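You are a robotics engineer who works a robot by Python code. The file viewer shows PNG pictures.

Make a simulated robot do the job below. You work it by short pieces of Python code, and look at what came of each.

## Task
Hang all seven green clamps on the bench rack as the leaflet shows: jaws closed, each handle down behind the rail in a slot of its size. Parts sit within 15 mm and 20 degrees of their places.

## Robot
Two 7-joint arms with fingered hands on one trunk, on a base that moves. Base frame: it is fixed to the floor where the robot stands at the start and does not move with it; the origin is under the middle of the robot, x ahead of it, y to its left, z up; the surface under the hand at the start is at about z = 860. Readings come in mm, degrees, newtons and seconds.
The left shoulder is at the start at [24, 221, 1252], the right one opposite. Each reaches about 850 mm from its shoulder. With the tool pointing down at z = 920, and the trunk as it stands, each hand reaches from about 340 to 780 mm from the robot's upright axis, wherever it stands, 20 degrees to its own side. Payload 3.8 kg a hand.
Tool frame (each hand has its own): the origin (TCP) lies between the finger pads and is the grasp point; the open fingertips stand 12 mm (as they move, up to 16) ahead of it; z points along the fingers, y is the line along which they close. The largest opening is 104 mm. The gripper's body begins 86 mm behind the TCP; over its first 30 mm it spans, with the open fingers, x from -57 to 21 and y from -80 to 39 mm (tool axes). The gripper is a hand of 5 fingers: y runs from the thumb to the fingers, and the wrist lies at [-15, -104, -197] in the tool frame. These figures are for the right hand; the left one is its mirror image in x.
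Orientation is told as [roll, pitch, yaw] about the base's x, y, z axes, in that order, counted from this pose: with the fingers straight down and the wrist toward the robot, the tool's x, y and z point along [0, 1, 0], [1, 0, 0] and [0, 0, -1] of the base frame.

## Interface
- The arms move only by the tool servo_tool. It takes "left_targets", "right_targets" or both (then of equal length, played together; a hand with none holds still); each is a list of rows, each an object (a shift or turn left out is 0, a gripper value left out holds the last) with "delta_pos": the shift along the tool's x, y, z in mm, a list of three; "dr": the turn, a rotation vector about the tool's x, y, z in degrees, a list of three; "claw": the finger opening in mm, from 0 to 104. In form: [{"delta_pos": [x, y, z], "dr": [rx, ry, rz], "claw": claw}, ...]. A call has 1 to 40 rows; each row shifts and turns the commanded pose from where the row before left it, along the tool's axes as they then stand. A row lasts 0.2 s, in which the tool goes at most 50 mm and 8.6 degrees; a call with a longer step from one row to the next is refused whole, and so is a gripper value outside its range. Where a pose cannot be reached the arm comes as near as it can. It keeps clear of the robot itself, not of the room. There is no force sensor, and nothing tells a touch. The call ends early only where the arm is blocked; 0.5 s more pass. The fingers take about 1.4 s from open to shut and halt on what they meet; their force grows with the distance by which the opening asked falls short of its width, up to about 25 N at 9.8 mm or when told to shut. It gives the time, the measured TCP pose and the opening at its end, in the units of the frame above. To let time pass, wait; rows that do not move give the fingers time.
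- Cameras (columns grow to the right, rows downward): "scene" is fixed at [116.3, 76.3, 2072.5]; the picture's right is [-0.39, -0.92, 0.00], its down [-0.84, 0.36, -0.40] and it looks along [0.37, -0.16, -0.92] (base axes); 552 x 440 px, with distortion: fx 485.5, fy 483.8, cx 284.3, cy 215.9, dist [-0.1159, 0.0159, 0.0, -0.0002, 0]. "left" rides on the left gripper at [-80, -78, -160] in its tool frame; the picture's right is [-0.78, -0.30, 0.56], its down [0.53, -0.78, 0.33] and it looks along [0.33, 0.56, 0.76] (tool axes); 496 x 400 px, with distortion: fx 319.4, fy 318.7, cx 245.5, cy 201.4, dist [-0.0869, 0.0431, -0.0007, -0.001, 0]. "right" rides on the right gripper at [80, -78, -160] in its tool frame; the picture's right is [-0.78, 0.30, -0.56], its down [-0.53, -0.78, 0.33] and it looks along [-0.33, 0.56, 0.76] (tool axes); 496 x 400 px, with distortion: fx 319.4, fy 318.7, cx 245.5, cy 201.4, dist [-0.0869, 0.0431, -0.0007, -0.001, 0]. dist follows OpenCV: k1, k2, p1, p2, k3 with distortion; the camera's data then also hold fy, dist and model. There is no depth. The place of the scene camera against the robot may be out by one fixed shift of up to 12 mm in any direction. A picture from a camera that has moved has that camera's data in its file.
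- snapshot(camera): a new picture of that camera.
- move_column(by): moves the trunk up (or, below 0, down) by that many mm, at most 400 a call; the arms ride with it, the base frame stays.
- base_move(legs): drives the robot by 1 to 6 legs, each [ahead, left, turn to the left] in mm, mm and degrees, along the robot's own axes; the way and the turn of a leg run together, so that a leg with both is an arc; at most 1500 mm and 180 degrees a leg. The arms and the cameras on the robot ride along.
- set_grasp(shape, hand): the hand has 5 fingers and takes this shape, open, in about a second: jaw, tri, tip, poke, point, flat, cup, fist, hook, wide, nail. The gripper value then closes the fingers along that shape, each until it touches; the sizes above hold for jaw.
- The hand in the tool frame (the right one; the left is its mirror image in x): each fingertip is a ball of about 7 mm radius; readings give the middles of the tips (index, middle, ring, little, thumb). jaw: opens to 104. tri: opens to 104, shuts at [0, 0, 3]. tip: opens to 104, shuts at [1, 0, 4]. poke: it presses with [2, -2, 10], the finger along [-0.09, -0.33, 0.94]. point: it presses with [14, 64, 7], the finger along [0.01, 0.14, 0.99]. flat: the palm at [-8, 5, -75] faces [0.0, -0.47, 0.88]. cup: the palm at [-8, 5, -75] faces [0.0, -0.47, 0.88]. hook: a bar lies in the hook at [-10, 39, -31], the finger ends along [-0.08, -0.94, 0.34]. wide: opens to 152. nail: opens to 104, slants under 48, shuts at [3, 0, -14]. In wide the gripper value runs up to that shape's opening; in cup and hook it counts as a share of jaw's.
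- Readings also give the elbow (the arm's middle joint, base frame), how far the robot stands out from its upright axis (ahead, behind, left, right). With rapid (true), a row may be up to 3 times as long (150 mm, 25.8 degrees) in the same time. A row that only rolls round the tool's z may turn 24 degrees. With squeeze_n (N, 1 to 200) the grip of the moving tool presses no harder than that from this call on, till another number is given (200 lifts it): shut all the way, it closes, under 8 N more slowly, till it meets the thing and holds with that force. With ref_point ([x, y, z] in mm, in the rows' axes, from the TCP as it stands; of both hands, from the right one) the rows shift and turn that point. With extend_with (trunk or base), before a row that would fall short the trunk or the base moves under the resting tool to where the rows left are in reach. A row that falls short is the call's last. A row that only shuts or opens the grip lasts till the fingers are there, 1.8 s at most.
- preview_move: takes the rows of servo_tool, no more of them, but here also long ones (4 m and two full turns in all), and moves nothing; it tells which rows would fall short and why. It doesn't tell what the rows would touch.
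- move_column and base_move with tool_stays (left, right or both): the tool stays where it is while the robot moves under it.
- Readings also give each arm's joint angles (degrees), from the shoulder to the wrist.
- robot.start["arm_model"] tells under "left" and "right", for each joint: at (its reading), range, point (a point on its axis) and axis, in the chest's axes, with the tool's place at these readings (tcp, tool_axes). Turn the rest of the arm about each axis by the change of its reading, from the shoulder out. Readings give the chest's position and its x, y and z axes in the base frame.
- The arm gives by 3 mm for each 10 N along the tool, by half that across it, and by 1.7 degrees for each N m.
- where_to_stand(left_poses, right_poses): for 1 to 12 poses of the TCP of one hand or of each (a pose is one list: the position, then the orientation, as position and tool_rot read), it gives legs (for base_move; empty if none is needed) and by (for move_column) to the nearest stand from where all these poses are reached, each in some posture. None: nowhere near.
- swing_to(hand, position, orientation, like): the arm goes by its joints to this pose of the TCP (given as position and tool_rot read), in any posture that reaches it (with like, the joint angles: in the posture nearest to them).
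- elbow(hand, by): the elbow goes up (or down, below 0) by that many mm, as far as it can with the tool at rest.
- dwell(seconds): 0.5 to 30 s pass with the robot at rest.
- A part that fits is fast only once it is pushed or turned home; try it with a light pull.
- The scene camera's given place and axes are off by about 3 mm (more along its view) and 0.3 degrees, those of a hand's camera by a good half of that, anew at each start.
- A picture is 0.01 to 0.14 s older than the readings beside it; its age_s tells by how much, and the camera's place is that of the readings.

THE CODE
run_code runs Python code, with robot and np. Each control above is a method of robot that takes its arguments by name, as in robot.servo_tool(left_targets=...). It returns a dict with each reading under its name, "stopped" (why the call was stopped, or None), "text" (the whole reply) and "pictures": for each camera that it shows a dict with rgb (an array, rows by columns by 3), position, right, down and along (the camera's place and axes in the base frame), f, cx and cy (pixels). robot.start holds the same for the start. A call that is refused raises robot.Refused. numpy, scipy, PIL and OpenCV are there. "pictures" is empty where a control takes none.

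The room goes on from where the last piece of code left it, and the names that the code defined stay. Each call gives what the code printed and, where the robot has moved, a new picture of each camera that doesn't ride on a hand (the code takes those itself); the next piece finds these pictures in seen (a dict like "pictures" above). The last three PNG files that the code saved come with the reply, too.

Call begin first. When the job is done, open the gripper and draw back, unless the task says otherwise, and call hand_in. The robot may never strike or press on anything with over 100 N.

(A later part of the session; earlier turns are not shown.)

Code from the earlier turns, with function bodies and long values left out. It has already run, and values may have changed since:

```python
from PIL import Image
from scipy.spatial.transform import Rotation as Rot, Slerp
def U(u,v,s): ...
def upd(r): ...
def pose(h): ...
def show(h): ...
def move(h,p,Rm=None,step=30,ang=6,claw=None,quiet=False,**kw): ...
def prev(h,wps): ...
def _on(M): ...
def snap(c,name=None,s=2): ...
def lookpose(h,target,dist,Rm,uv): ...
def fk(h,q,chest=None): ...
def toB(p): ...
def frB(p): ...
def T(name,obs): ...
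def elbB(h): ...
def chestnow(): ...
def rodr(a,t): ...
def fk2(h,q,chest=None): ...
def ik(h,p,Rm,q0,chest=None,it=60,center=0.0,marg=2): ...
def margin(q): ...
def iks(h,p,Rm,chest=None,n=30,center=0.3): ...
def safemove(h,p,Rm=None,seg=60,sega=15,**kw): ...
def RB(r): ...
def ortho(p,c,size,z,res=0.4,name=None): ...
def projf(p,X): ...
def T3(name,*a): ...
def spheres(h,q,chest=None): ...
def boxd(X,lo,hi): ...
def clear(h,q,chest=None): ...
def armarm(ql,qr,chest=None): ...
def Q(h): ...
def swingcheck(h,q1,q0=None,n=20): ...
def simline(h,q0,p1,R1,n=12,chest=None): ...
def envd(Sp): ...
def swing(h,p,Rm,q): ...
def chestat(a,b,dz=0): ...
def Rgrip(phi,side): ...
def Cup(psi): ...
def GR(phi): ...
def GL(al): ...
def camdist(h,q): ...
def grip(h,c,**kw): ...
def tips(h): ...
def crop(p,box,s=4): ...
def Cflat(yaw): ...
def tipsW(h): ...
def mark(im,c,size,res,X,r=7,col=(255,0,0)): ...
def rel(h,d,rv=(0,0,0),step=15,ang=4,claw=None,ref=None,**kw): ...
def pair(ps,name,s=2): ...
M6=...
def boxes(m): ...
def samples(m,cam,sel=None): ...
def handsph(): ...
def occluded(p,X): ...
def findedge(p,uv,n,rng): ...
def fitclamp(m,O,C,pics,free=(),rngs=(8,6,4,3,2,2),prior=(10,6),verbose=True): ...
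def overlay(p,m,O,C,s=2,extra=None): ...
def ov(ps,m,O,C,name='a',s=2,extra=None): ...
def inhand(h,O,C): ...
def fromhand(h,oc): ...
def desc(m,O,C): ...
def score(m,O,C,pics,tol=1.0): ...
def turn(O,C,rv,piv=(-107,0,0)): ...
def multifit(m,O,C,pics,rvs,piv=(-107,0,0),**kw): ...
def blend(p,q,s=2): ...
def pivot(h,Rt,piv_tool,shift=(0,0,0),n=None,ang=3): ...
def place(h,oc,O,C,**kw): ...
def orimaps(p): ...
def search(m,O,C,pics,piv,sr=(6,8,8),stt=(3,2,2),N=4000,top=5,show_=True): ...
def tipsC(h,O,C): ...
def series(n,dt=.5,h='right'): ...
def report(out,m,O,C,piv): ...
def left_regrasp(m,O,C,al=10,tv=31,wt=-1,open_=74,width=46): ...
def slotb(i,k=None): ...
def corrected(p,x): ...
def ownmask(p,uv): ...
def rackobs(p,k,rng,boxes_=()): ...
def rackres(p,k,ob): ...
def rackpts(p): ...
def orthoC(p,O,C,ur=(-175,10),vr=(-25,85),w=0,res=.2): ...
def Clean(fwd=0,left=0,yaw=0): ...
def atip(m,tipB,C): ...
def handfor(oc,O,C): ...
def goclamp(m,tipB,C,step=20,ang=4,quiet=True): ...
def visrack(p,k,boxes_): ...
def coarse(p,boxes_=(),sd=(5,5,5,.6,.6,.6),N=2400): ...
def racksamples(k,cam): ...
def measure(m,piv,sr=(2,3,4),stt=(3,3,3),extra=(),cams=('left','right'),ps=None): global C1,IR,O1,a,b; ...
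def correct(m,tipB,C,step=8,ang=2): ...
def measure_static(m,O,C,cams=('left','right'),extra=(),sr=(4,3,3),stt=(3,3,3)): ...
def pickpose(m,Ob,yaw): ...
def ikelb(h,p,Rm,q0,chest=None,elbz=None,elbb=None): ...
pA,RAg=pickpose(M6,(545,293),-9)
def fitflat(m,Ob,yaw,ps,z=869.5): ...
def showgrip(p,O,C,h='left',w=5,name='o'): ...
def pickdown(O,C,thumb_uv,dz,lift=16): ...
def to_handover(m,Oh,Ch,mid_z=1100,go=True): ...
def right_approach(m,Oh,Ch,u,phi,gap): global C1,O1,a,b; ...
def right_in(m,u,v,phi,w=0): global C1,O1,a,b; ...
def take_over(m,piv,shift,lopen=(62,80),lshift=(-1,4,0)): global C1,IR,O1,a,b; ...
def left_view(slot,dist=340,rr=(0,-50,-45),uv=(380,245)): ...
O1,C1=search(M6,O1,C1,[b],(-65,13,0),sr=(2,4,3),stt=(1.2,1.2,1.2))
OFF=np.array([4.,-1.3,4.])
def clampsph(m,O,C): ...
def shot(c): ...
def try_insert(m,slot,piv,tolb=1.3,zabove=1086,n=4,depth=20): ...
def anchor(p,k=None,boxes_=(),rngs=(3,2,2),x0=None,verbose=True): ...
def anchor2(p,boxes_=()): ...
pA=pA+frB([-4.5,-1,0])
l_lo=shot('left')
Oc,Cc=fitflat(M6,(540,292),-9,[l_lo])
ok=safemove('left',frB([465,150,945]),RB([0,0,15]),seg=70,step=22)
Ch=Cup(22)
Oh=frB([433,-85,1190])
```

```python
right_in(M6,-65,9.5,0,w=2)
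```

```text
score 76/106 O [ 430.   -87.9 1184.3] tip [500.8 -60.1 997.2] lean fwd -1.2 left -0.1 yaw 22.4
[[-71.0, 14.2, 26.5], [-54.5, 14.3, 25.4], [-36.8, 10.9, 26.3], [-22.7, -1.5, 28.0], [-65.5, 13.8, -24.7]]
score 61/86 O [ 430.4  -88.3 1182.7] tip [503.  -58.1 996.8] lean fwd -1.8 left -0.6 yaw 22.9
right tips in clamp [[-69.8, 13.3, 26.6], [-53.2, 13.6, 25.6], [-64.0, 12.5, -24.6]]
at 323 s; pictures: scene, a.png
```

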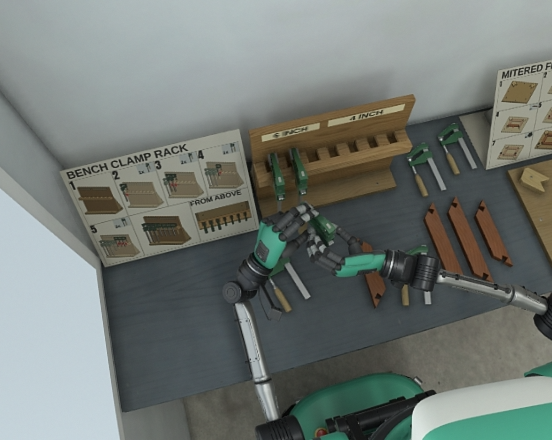

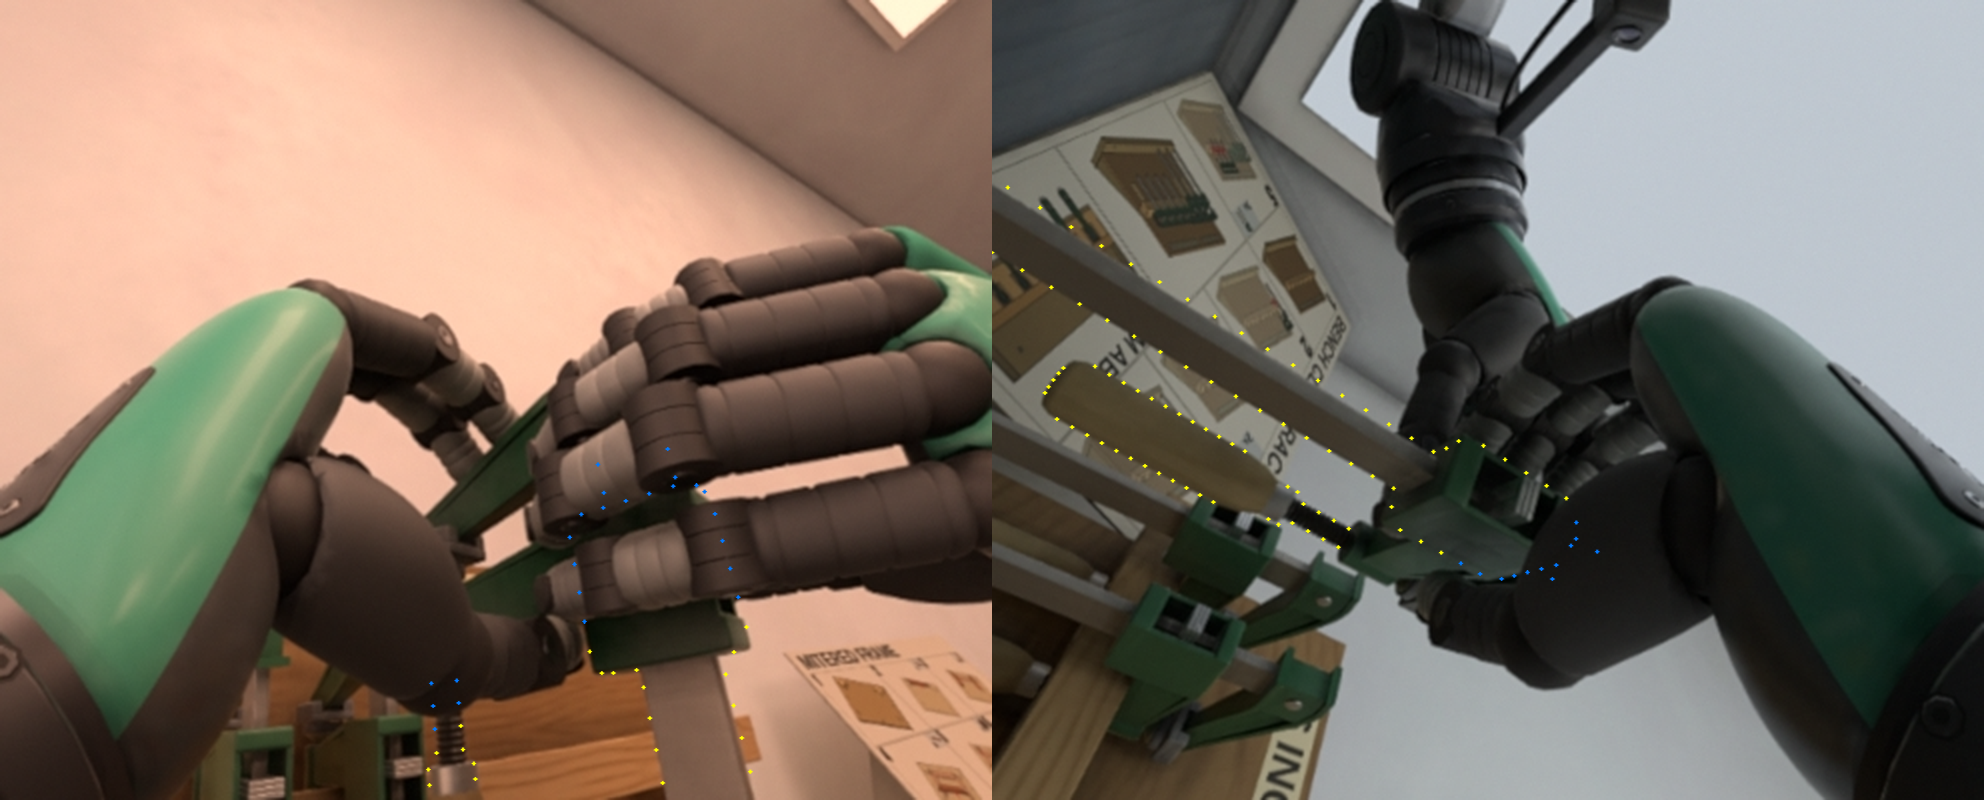

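```python
import inspect
take_over(M6,(-65,13,0),(-1,-0.5,0))
```

```text
right B [ 440.   -82.9 1118.2] [-90.3  -0.2 105.2] gap 35.7 err [-0.4 -0.  -0.4]
right jaw 10.5 [[7.2, 10.5, 4.3], [-9.9, 12.1, 3.5], [-26.9, 5.4, 1.0], [-41.7, 9.0, -11.5], [1.2, -16.2, 2.3]]
score 74/104 O [ 430.3  -89.1 1183.9] tip [498.5 -58.7 996.3] lean fwd -0.5 left -0.6 yaw 23.2
left B [ 471.1  -66.4 1145.1] [-90.5 -78.1  14.3] gap 83.4 err [-1.4  1.3  2.6]
330.4 [  6.9  12.5   3.7  -9.9  12.1   3.5   1.2 -16.2   2.3] score 64/84 O [ 429.7  -91.2 1181.2] tip [498.  -53.6 995. ] lean fwd -0.5 left -2.9 yaw 22.9
331.6 [  1.9  11.8   4.5 -10.7  11.3   3.8  -0.1 -15.6   2.3] score 70/91 O [ 437.3  -88.7 1183.4] tip [492.9 -43.8 994.6] lean fwd 3.7 left -6.1 yaw 20.2
332.8 [  0.6  11.6   3.8 -10.7  11.3   3.8  -0.9 -16.5   2. ] score 68/90 O [ 434.3  -91.9 1183.7] tip [493.  -45.2 996.2] lean fwd 2.7 left -6.5 yaw 20.7
score 76/108 O [ 433.6  -93.9 1185.1] tip [490.3 -48.  996.9] lean fwd 3.2 left -5.9 yaw 21.6
left tips in clamp [[7.1, 46.0, 8.2], [3.4, 62.7, 8.3], [-88.6, 36.8, -1.3]]
[[-69.3, 14.4, 11.5], [-58.0, 14.3, 12.5], [-41.3, 9.8, 6.6], [-25.8, -3.0, 11.6], [-64.7, 13.5, -16.3]]
at 333 s; pictures: scene, a.png
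```

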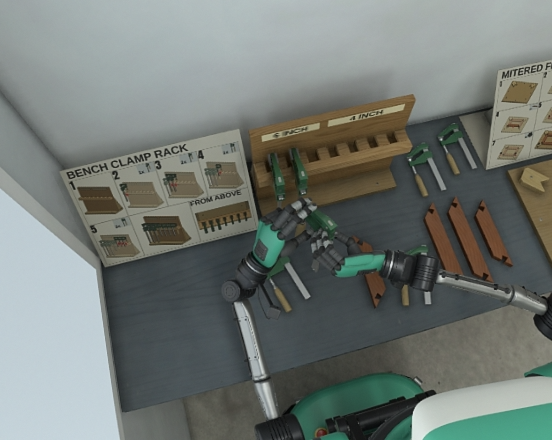

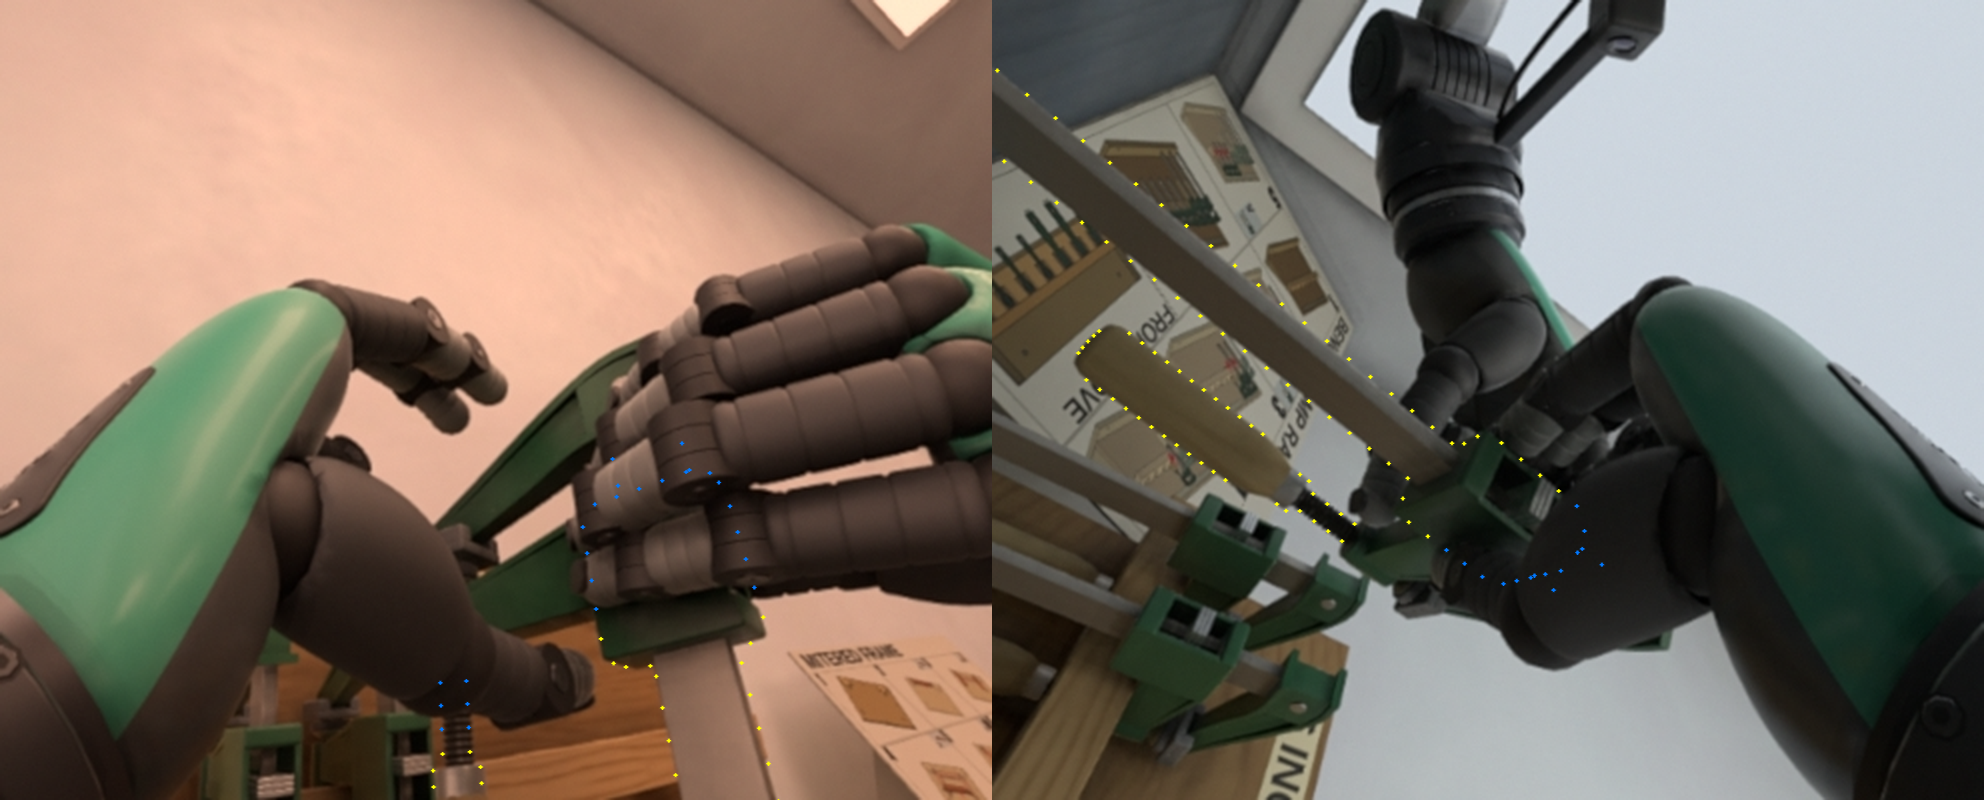

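```python
o1=series(3,1.5);o,c=report(o1,M6,O1,C1,(-65,13,0))
print(Q('left'))
Rv=RB((0,-50,-45));pv=lookpose('left',frB([645,slotb(3),1120]),340,Rv,(380,245));print(toB(pv))
p0,Ra=pose('left');p0=p0+C1@np.array([0,0,70])
q0=simline('left',Q('left'),p0,Ra)
pm=frB([toB(p0)[0]+20,max(toB(pv)[1],toB(p0)[1]),toB(pv)[2]+5]);Rm_=Ra@Rot.from_rotvec(Rot.from_matrix(Ra.T@Rv).as_rotvec()*.4).as_matrix()
qa=simline('left',q0,pm,Rm_);qb=simline('left',qa,pv,Rv)
```

```text
334.3 [  6.6  12.    3.6 -10.7  11.3   3.8  -1.1 -15.9   2.5] score 67/86 O [ 436.1  -86.7 1184.2] tip [490.9 -53.5 992.7] lean fwd 3.7 left -2.0 yaw 21.8
335.8 [  6.5  13.    3.4 -10.7  11.3   3.8  -0.1 -16.5   3.1] score 66/86 O [ 435.7  -87.7 1183.7] tip [490.2 -53.4 992.4] lean fwd 3.8 left -2.3 yaw 21.7
337.3 [  0.8  13.    3.3 -10.7  11.3   3.8  -0.1 -16.5   3.1] score 69/92 O [ 449.2  -82.5 1185.8] tip [485.6 -36.6 992.6] lean fwd 9.3 left -6.1 yaw 21.2
[ 16.6   9.2   0.4  91.4 132.7 -56.5 -80.4]
[ 584.7   11.5 1205.4]
left line: q [ 12.3  15.1   7.1  95.6 136.6 -60.1 -75.6] err 0.1 margin 27 clear (29, 'hung0') elbow [ 45.2 139.2 980. ]
left line: q [ 17.2  32.4   3.5 106.4 124.  -44.2 -57.5] err 0.0 margin 28 clear (69, 'hung0') elbow [  59.2  217.8 1021.9]
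left line: q [ 48.7  42.  -23.2  88.6  97.9 -40.2 -38.4] err 0.0 margin 39 clear (35, 'hung0') elbow [ 149.7  246.6 1115.5]
at 337 s; pictures: scene
```

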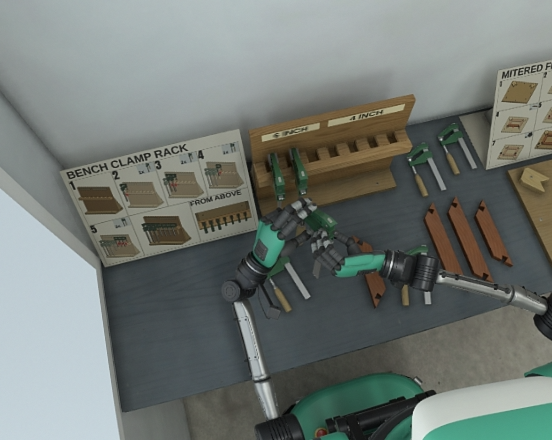

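```python
o1=series(6,1.2);o,c=report(o1,M6,o,c,(-65,13,0))
a=shot('left');b=shot('right');O1,C1=search(M6,o,c,[a,b],(-65,13,0),sr=(2,2,3),stt=(2,2,2));tipsC('left',O1,C1);print(((tipsW('right')-O1)@C1).round(1).tolist());ov([a,b],M6,O1,C1)
```

```text
338.5 [  7.4  10.9   3.3 -10.3  10.3   2.2   0.3 -17.4   2.9] score 65/89 O [ 439.6  -88.2 1183.5] tip [485.7 -49.9 990.8] lean fwd 6.3 left -3.5 yaw 21.8
339.7 [  6.5  12.1   4.4 -10.8  11.5   2.9   0.3 -17.4   2.9] score 66/86 O [ 440.5  -86.2 1182.1] tip [482.1 -56.5 986.8] lean fwd 7.5 left -0.5 yaw 23.2
340.9 [  6.5  12.1   4.4 -10.7  10.8   3.6   0.3 -17.4   2.9] score 68/86 O [ 440.8  -86.  1182.3] tip [482.  -56.4 986.8] lean fwd 7.5 left -0.4 yaw 23.2
342.1 [  7.7  11.4   4.  -12.   10.9   4.    0.3 -17.4   2.9] score 65/85 O [ 439.4  -87.7 1183. ] tip [480.2 -60.6 987.2] lean fwd 7.5 left 0.7 yaw 24.1
343.3 [  7.7  11.4   4.  -12.   10.9   4.    0.3 -17.4   2.9] score 65/85 O [ 439.8  -88.1 1182.9] tip [481.1 -57.7 987.6] lean fwd 7.4 left -0.4 yaw 23.9
344.5 [  6.4  11.6   4.3 -12.   10.9   4.    0.3 -17.4   2.9] score 67/88 O [ 441.7  -87.8 1183.5] tip [480.6 -53.8 988.4] lean fwd 8.3 left -1.7 yaw 23.3
score 71/103 O [ 441.   -90.1 1184.3] tip [478.7 -55.7 989. ] lean fwd 8.5 left -1.6 yaw 24.0
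left tips in clamp [[12.3, 36.8, 6.0], [10.5, 53.8, 5.7], [-84.0, 38.3, -0.2]]
[[-72.6, 15.5, 12.3], [-54.4, 12.8, 13.1], [-38.5, 4.8, 6.1], [-24.5, -7.5, 11.7], [-64.4, 13.0, -16.1]]
at 344 s; pictures: scene, a.png
```

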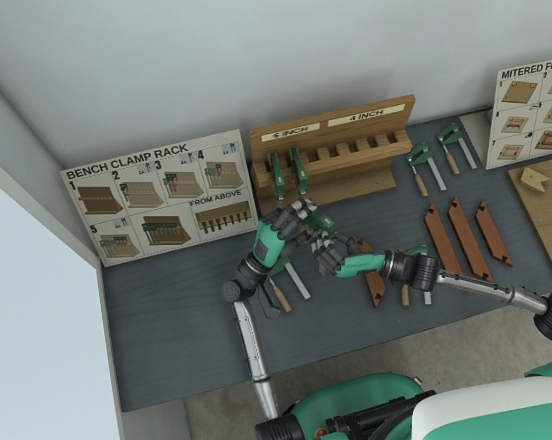

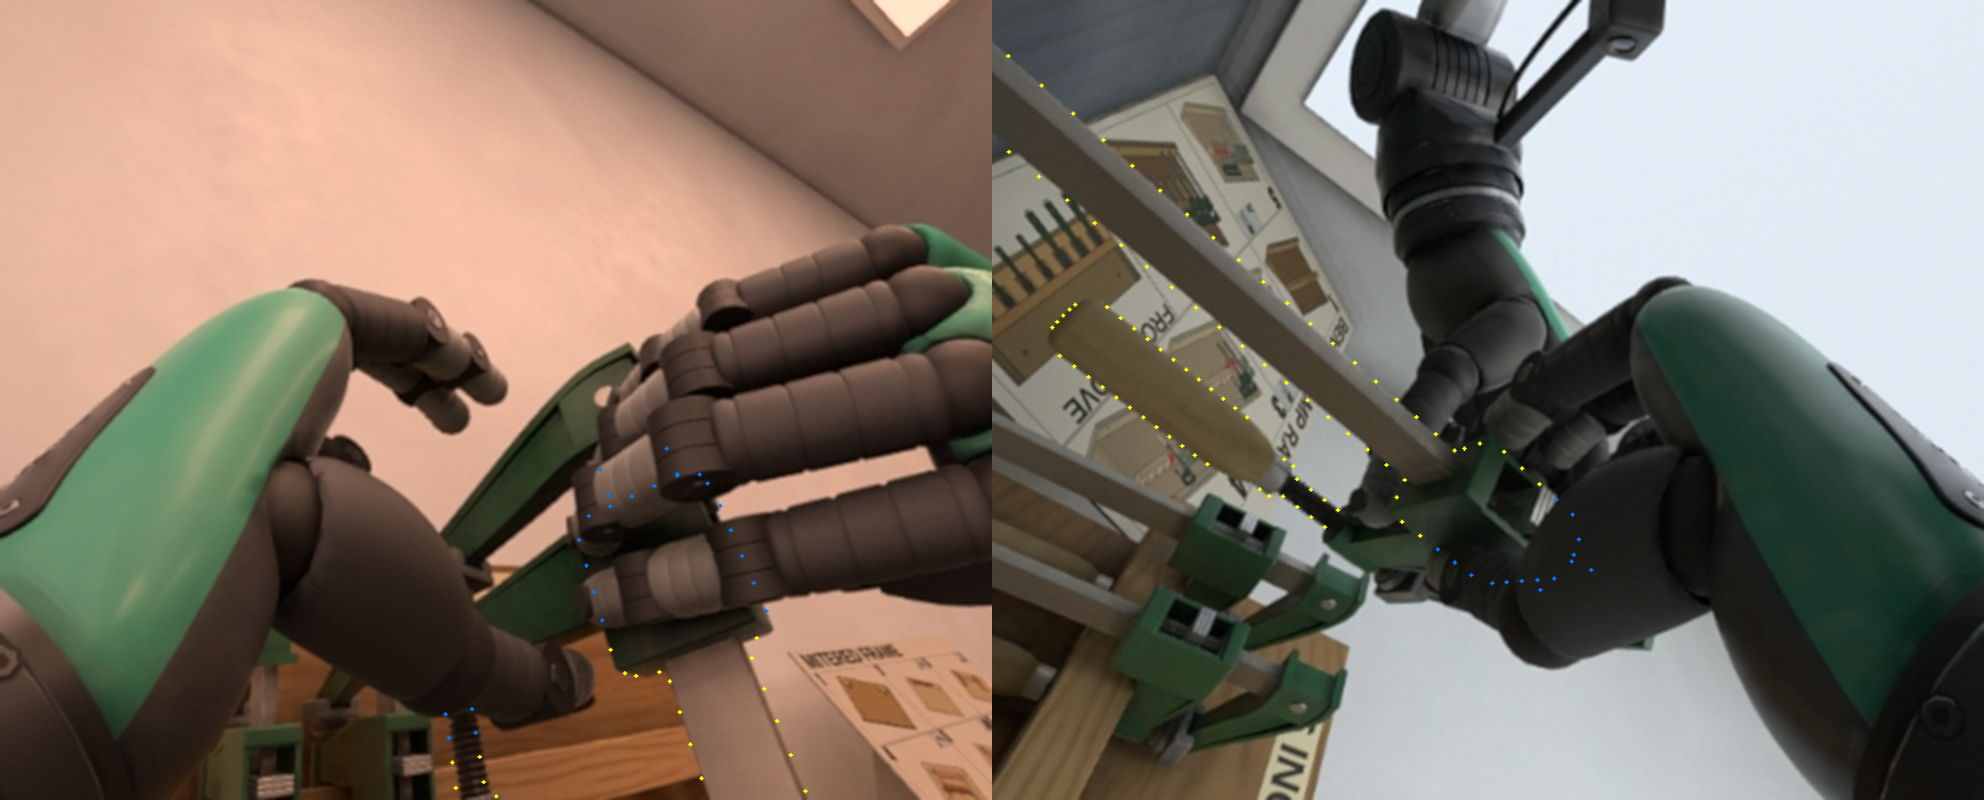

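```python
o1=series(4,1.2);o,c=report(o1,M6,O1,C1,(-65,13,0))
print(((tipsW('right')-o)@c).round(1).tolist())
```

```text
345.7 [  6.5  12.2   4.2 -12.   10.9   4.    0.3 -17.4   2.9] score 67/87 O [ 440.3  -87.8 1182.4] tip [483.2 -54.1 988. ] lean fwd 7.1 left -1.8 yaw 22.7
346.9 [  6.5  12.2   4.2 -12.   10.9   4.    0.3 -17.4   2.9] score 67/87 O [ 440.9  -87.2 1182.5] tip [483.3 -53.9 988. ] lean fwd 7.3 left -1.7 yaw 22.6
348.1 [  5.8  11.2   3.6 -11.   10.9   3.    0.3 -17.4   2.9] score 67/86 O [ 439.9  -87.9 1182.4] tip [483.2 -54.6 988. ] lean fwd 7.0 left -1.6 yaw 22.8
349.3 [  5.8  11.2   3.6 -11.   10.9   3.    0.3 -17.4   2.9] score 66/86 O [ 439.9  -88.  1182.4] tip [483.2 -54.5 988. ] lean fwd 7.0 left -1.7 yaw 22.9
[[-70.2, 12.7, 10.6], [-53.5, 10.4, 11.5], [-36.4, 3.8, 4.3], [-23.7, -9.4, 10.1], [-62.7, 11.7, -17.6]]
at 349 s; pictures: scene
```

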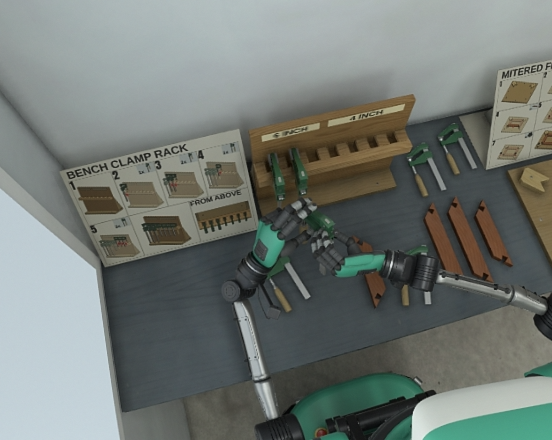

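```python
O1,C1=o,c
IR=inhand('right',O1,C1)
left_view(3)
b=shot('right');O1,C1=fromhand('right',IR);O1,C1=search(M6,O1,C1,[b],(-63,13,0),sr=(3,3,3),stt=(1.5,1.5,1.5));IR=inhand('right',O1,C1);tips('right')
ov([shot('left'),b],M6,O1,C1)
```

```text
left B [ 446.7   -4.4 1149.4] [-90.2 -78.1  14.1] gap 79.2 err [ 2.5 -2.5 -0.4]
[ 584.7   11.5 1205.4]
left line: q [ 17.4  32.4   3.4 106.1 124.1 -44.2 -57.6] err 0.0 margin 28 clear (66, 'hung0') elbow [  60.3  217.6 1022.4]
left line: q [ 48.7  42.  -23.3  88.6  98.  -40.2 -38.5] err 0.0 margin 39 clear (35, 'hung0') elbow [ 149.6  246.6 1115.7]
left [ 462.1  -52.6 1209.5] [-29.5 -71.1 -37.8] gap 79.2 q [ 17.2  32.7   3.5 106.2 124.6 -44.2 -57.8] elb [  86.6  208.1 1022. ] t 352.4
   err [-1.5  1.7 -0.9] 0.1
left [ 580.4  -70.6 1205.1] [  0.4 -50.2 -53.1] gap 79.2 q [ 48.2  42.2 -23.1  89.   97.9 -39.7 -38.5] elb [ 182.2  225.7 1115.5] t 354.6
   err [-0.1  0.4 -0.3] 0.4
[ 148.6  249.1 1115.5]
score 64/86 O [ 441.3  -84.8 1181.4] tip [485.7 -53.3 987. ] lean fwd 6.7 left -1.3 yaw 22.3
right jaw 9.1 [[5.8, 11.2, 3.6], [-10.9, 9.6, 4.0], [-28.2, 2.6, -1.9], [-42.6, 7.6, -13.6], [-1.7, -17.1, 3.8]]
at 355 s; pictures: scene, a.png
```

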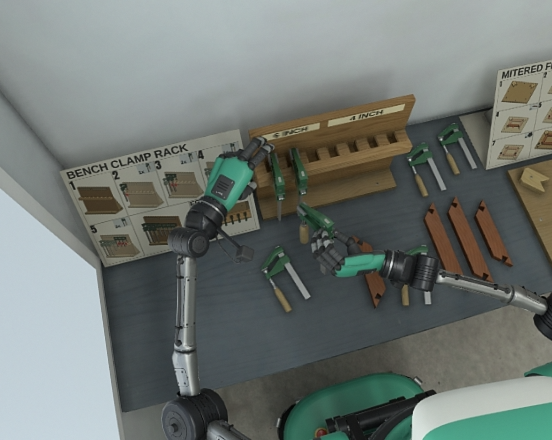

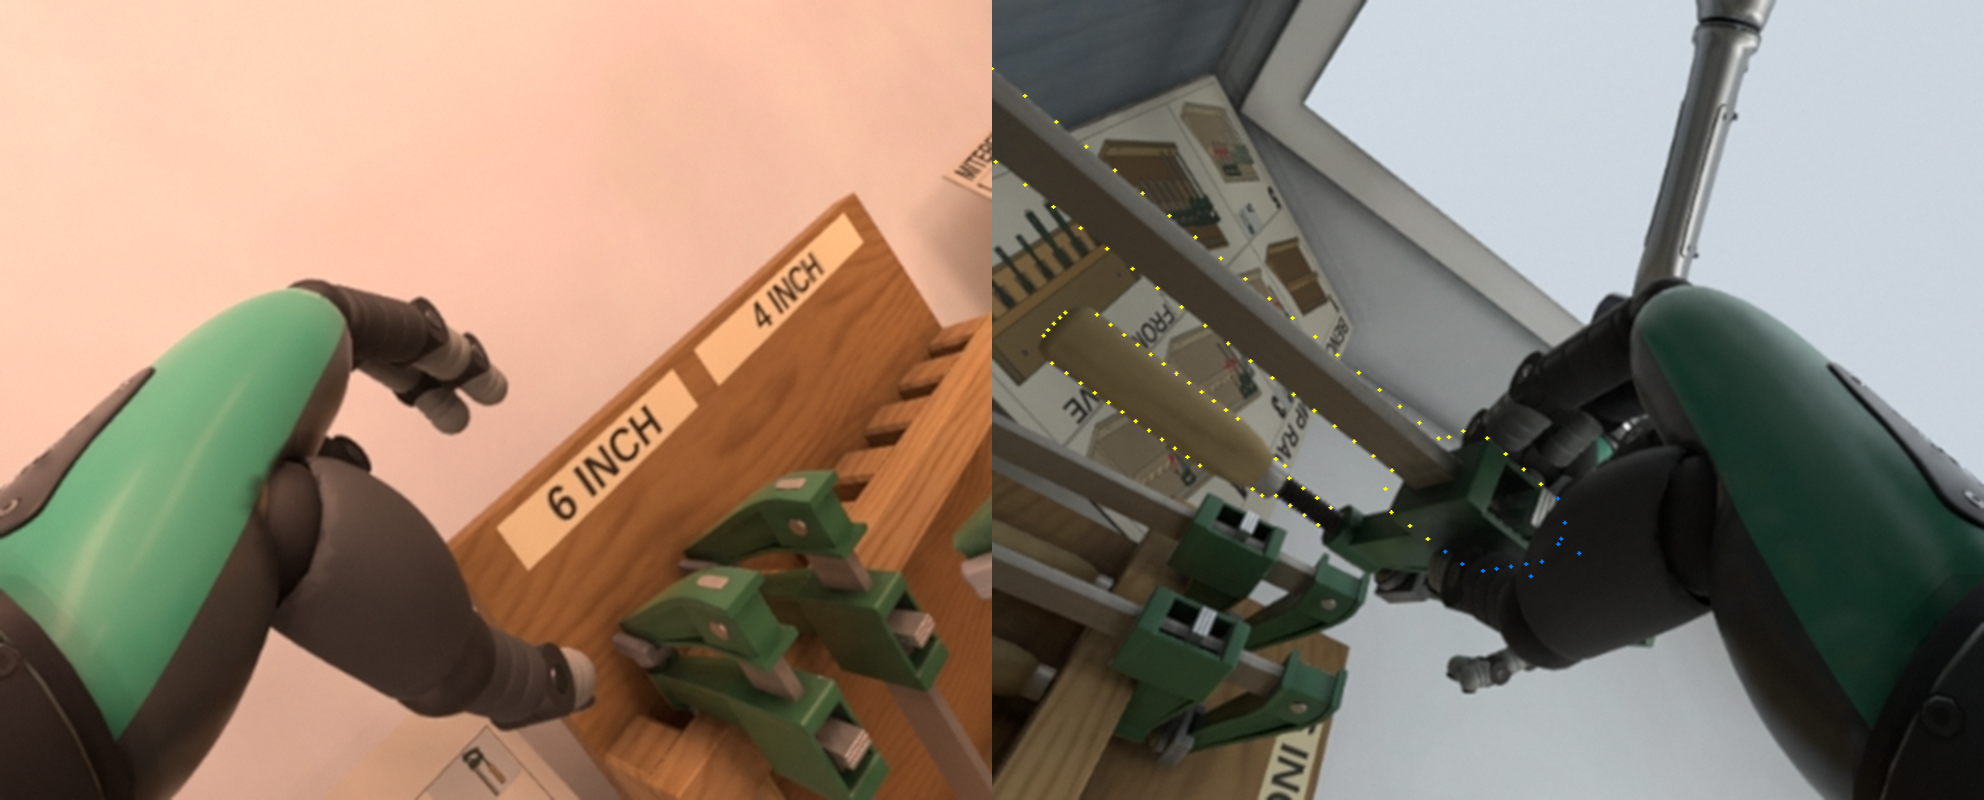

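```python
goclamp(M6,np.array([530,slotb(3)-15,1110])-OFF,Clean(4,0,9));tips('right')
goclamp(M6,np.array([646,slotb(3),1100])-OFF,Clean(-2.5,0,6));tips('right')
tip=measure(M6,(-62,13,0));print(tip)
```

```text
right jaw 9.5 [[5.1, 11.1, 3.2], [-10.9, 9.6, 4.0], [-28.2, 2.6, -1.9], [-41.6, 6.7, -12.4], [-2.2, -16.2, 2.5]]
right jaw 9.9 [[1.0, 11.6, 3.2], [-10.9, 9.6, 4.0], [-27.3, 3.1, -1.5], [-43.5, 7.0, -13.1], [-1.1, -17.6, 2.8]]
left anchor 78/83 [4.8, 0.9, 2.9, 0.1, 0.0, -0.3] right anchor 45/45 [2.6, 0.7, 4.5, 0.0, -0.3, -0.5] score 97/145 O [ 566.1 -139.2 1287.4] tip [ 628.3 -124.5 1095.9] lean fwd 2.8 left -1.4 yaw 8.0
IR [-65.3  -8.4   1.6] [-1.3 11.3  5.9]
[ 628.3 -124.5 1095.9]
at 358 s; pictures: scene, a.png
```

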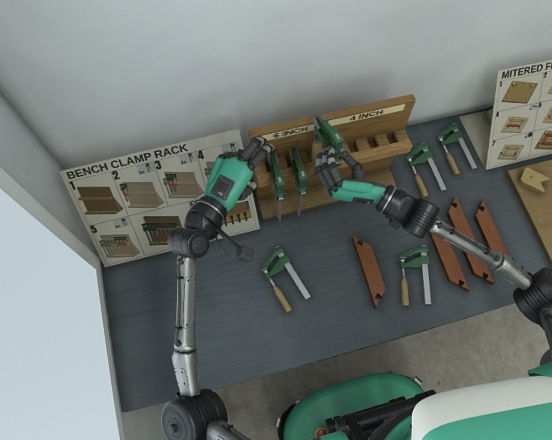

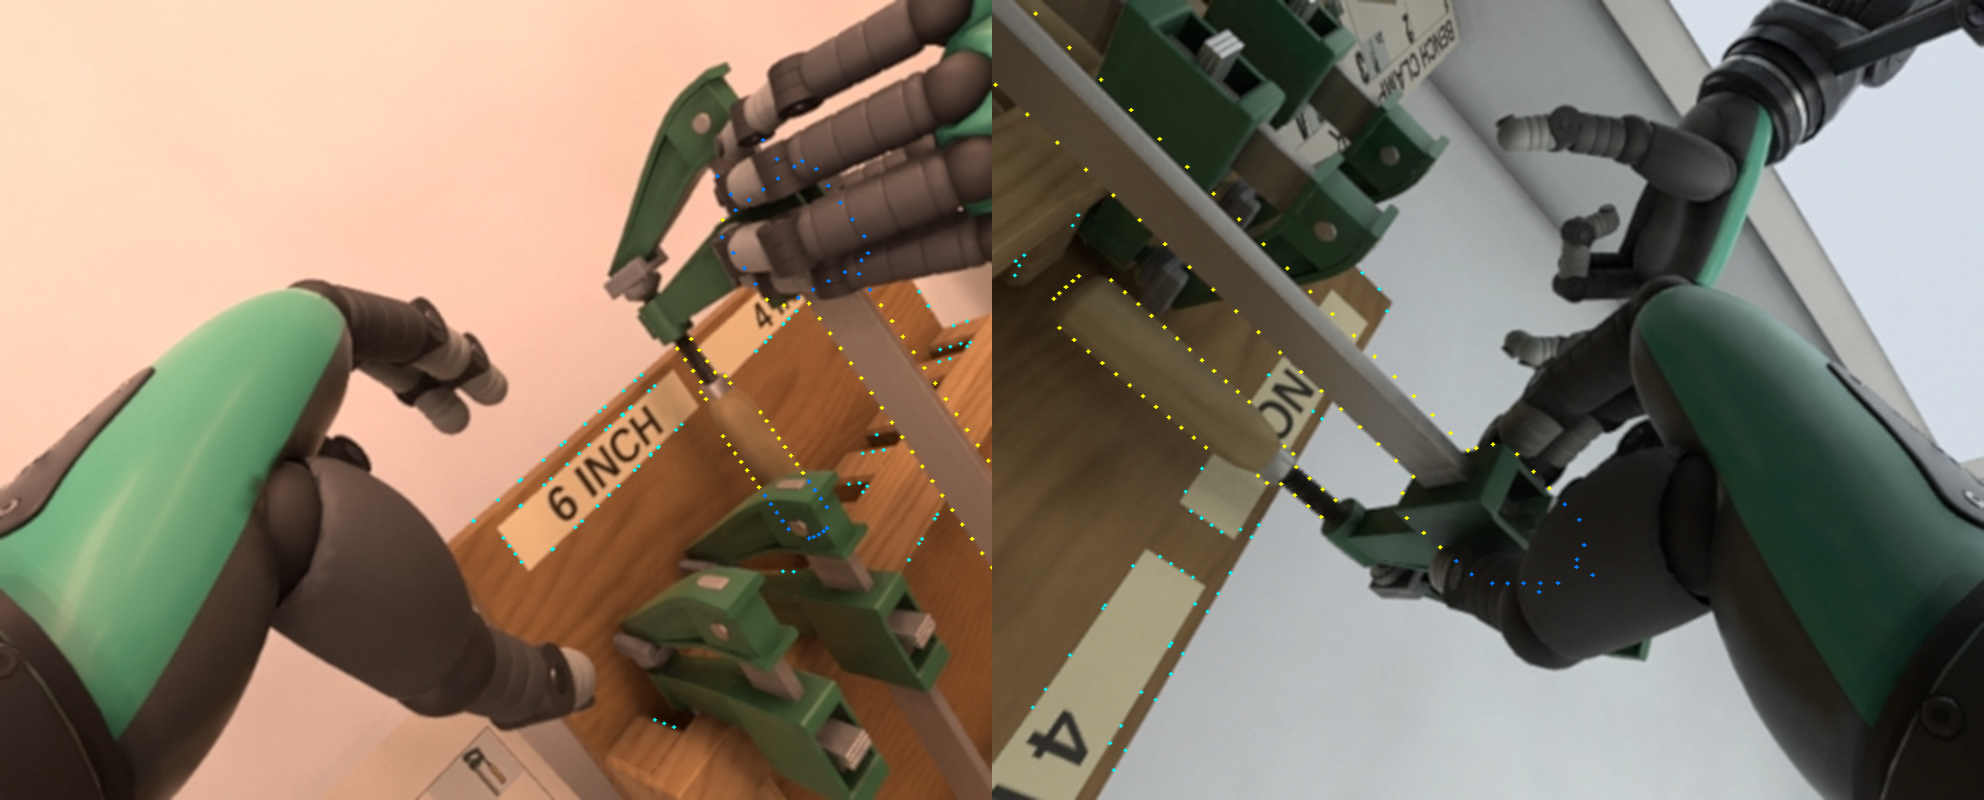

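```python
correct(M6,[651.5,slotb(3),1091],Clean(-1.5,0,6))
upd(robot.dwell(seconds=.7));tip=measure(M6,(-62,13,0));tips('right')
upd(robot.dwell(seconds=.7));tip=measure(M6,(-62,13,0));tips('right')
```

```text
right B [ 585.2 -132.5 1207.6] [-102.5    5.8   86.5] gap 9.8 err [ 0.2 -1.4  0.1]
left anchor 72/76 [4.8, 0.8, 3.0, 0.1, 0.0, -0.3] right anchor 52/53 [2.1, 0.3, 4.3, 0.2, -0.4, -0.5] score 97/150 O [ 573.7 -135.6 1276.8] tip [ 649.  -127.3 1089.7] lean fwd -1.0 left -0.3 yaw 5.8
IR [-64.8  -7.3   0.6] [-1.  11.7  6. ]
right jaw 9.8 [[1.2, 10.9, 4.4], [-10.9, 9.6, 4.0], [-27.3, 3.1, -1.5], [-41.7, 8.0, -12.7], [-1.1, -17.6, 2.8]]
left anchor 72/77 [4.5, 0.5, 2.9, 0.1, -0.0, -0.3] right anchor 46/46 [1.5, 0.2, 4.2, 0.2, -0.4, -0.5] score 99/150 O [ 573.5 -135.5 1276.8] tip [ 649.  -127.2 1089.8] lean fwd -1.1 left -0.3 yaw 5.8
IR [-64.9  -7.3   0.9] [-1.  11.6  6. ]
right jaw 9.8 [[1.2, 10.9, 4.4], [-10.9, 9.6, 4.0], [-27.3, 3.1, -1.5], [-41.7, 8.0, -12.7], [-1.1, -17.6, 2.8]]
at 361 s; pictures: scene, a.png
```

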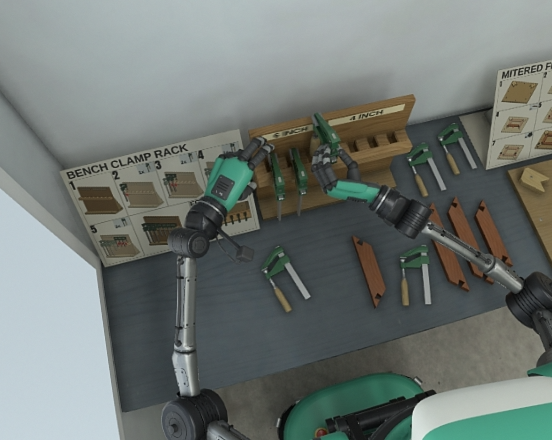

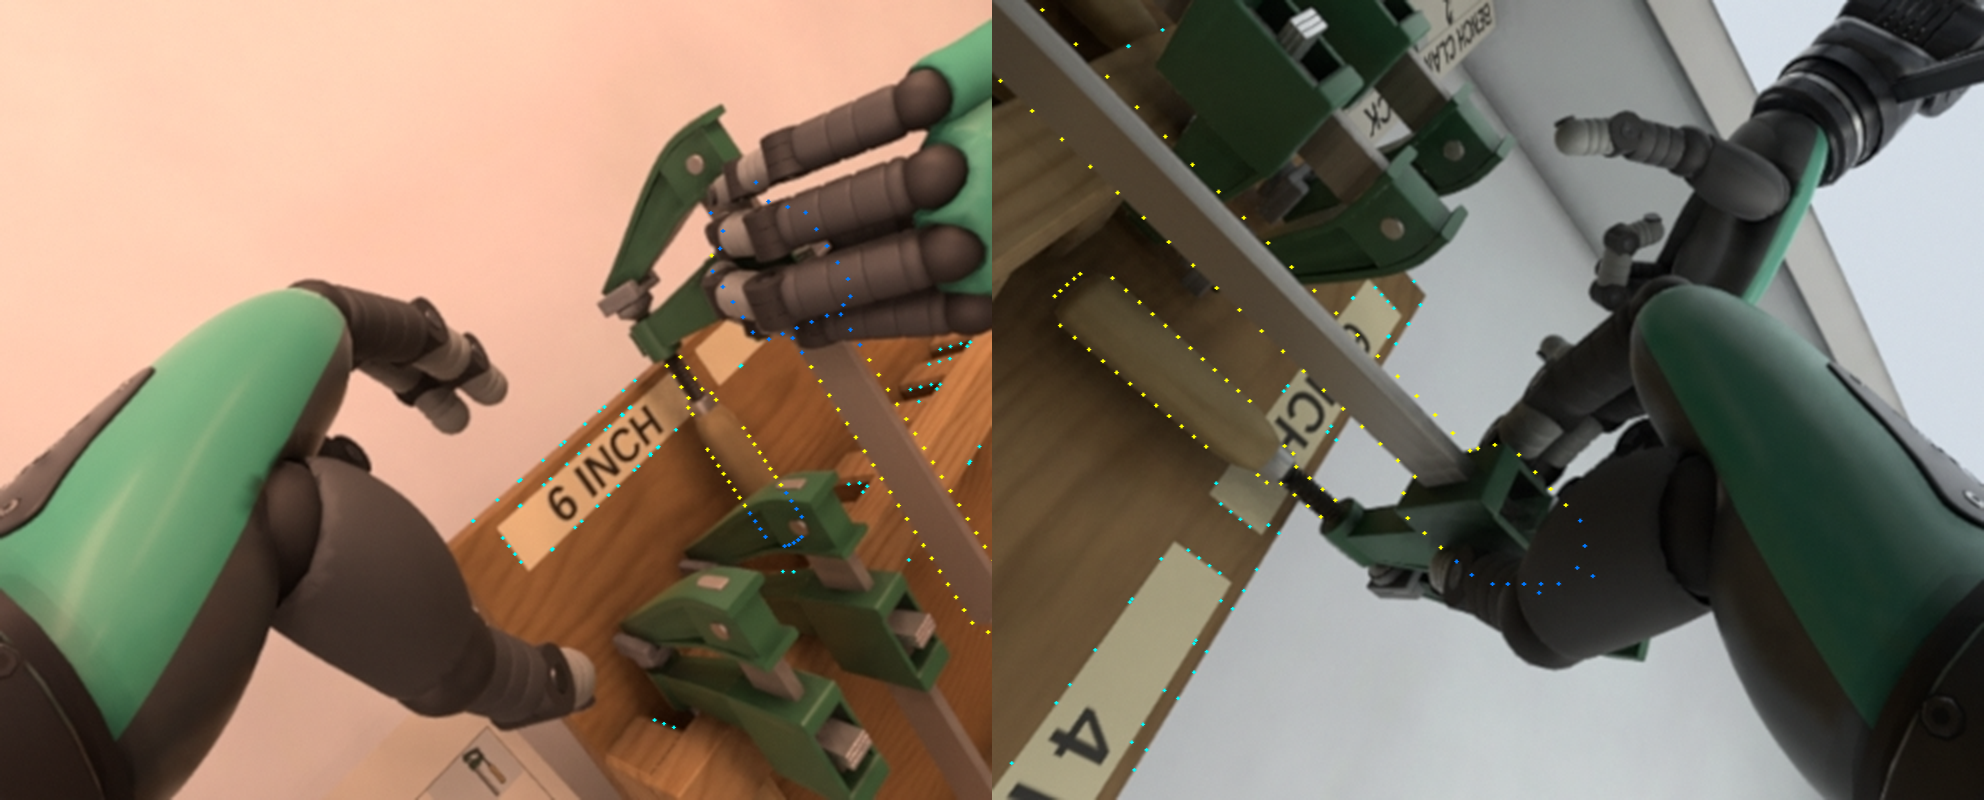

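```python
ok=try_insert(M6,3,(-62,13,0));print(ok)
```

```text
right B [ 588.1 -132.  1203.4] [-102.5    5.8   86.5] gap 9.8 err [-0.  -0.2 -0.3]
left anchor 65/69 [4.7, 0.7, 3.1, 0.1, 0.0, -0.3] right anchor 47/48 [1.8, 1.1, 5.6, 0.1, -0.6, -0.4] score 97/146 O [ 575.7 -136.  1273.6] tip [ 652.  -125.8 1087. ] lean fwd -1.4 left -0.5 yaw 6.8
IR [-64.2  -9.5   0.4] [-1.8 11.5  6.4]
right B [ 587.8 -131.7 1183.4] [-102.4    5.8   86.5] gap 9.8 err [0.  1.1 0. ]
left anchor 60/60 [4.6, 0.6, 3.2, 0.1, 0.0, -0.3] right anchor 46/49 [2.6, 0.9, 3.6, 0.0, -0.3, -0.4] score 88/131 O [ 575.8 -137.  1253. ] tip [ 651.3 -125.5 1066.2] lean fwd -1.1 left -0.8 yaw 6.9
IR [-66.3 -10.7  -0.5] [-2.  11.3  6.8]
right jaw 9.8 [[1.2, 10.9, 4.4], [-10.9, 9.6, 4.0], [-27.3, 3.1, -1.5], [-41.7, 8.0, -12.7], [-1.1, -17.6, 2.8]]
True
at 363 s; pictures: scene, a.png
```

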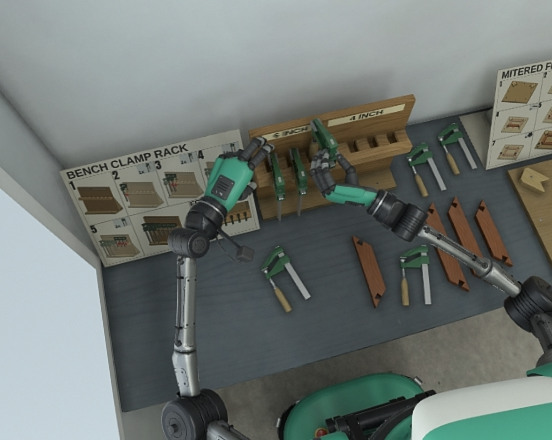

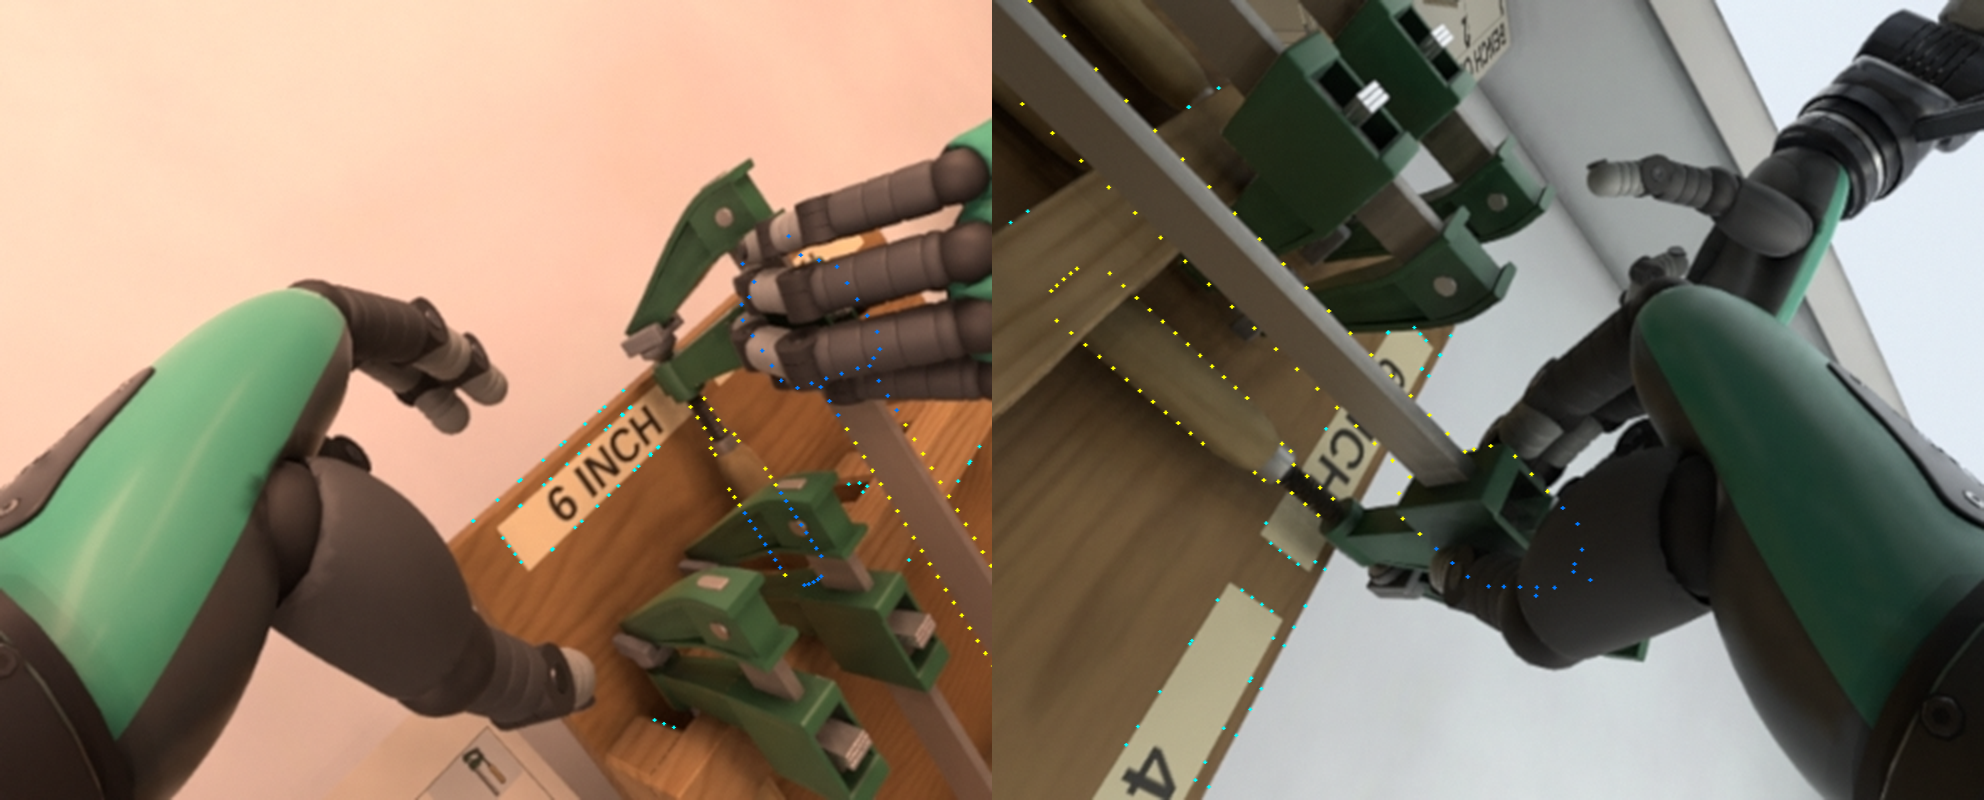

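```python
rel('right',[0.5,.3,-45],step=8);tip=measure(M6,(-62,13,0),sr=(2,2,3),stt=(2,2,2));tips('right')
if abs(toB(O1)[2]-1208)<5:
    rel('right',[1.5,.5,-42],step=8);tip=measure(M6,(-62,13,0),sr=(2,2,3),stt=(2,2,2));tips('right')
```

```text
right B [ 588.2 -131.4 1139.9] [-102.4    5.8   86.5] gap 9.8 err [-0.1 -0.   1.5]
left anchor 84/85 [4.9, 0.7, 2.9, 0.1, -0.0, -0.3] right anchor 39/39 [2.6, -0.3, 4.6, -0.1, -0.3, -0.3] score 65/107 O [ 578.  -135.3 1209.7] tip [ 653.8 -124.9 1022.9] lean fwd -1.2 left -0.6 yaw 6.5
IR [-65.3  -8.8   1.6] [-1.4 11.3  6.7]
right jaw 9.8 [[0.9, 12.2, 3.2], [-11.4, 10.8, 4.0], [-26.3, 2.9, -1.0], [-42.7, 6.6, -12.4], [-1.1, -17.6, 2.8]]
right B [ 589.3 -131.  1095.8] [-102.5    5.8   86.5] gap 9.6 err [-0.4 -0.  -2.1]
left anchor 141/144 [5.6, 0.9, 3.2, 0.1, 0.1, -0.4] right anchor 38/39 [3.3, 0.1, 4.8, -0.0, -0.2, -0.2] score 59/98 O [ 580.8 -131.5 1169.7] tip [ 655.8 -129.   982.3] lean fwd -0.9 left 1.0 yaw 4.7
IR [-69.4  -6.3   3.5] [ 0.3 11.9  4.8]
right jaw 9.6 [[0.9, 12.2, 3.2], [-12.2, 12.5, 3.9], [-27.5, 4.6, -1.1], [-42.4, 9.5, -12.2], [-2.3, -16.8, 2.9]]
at 367 s; pictures: scene, a.png
```

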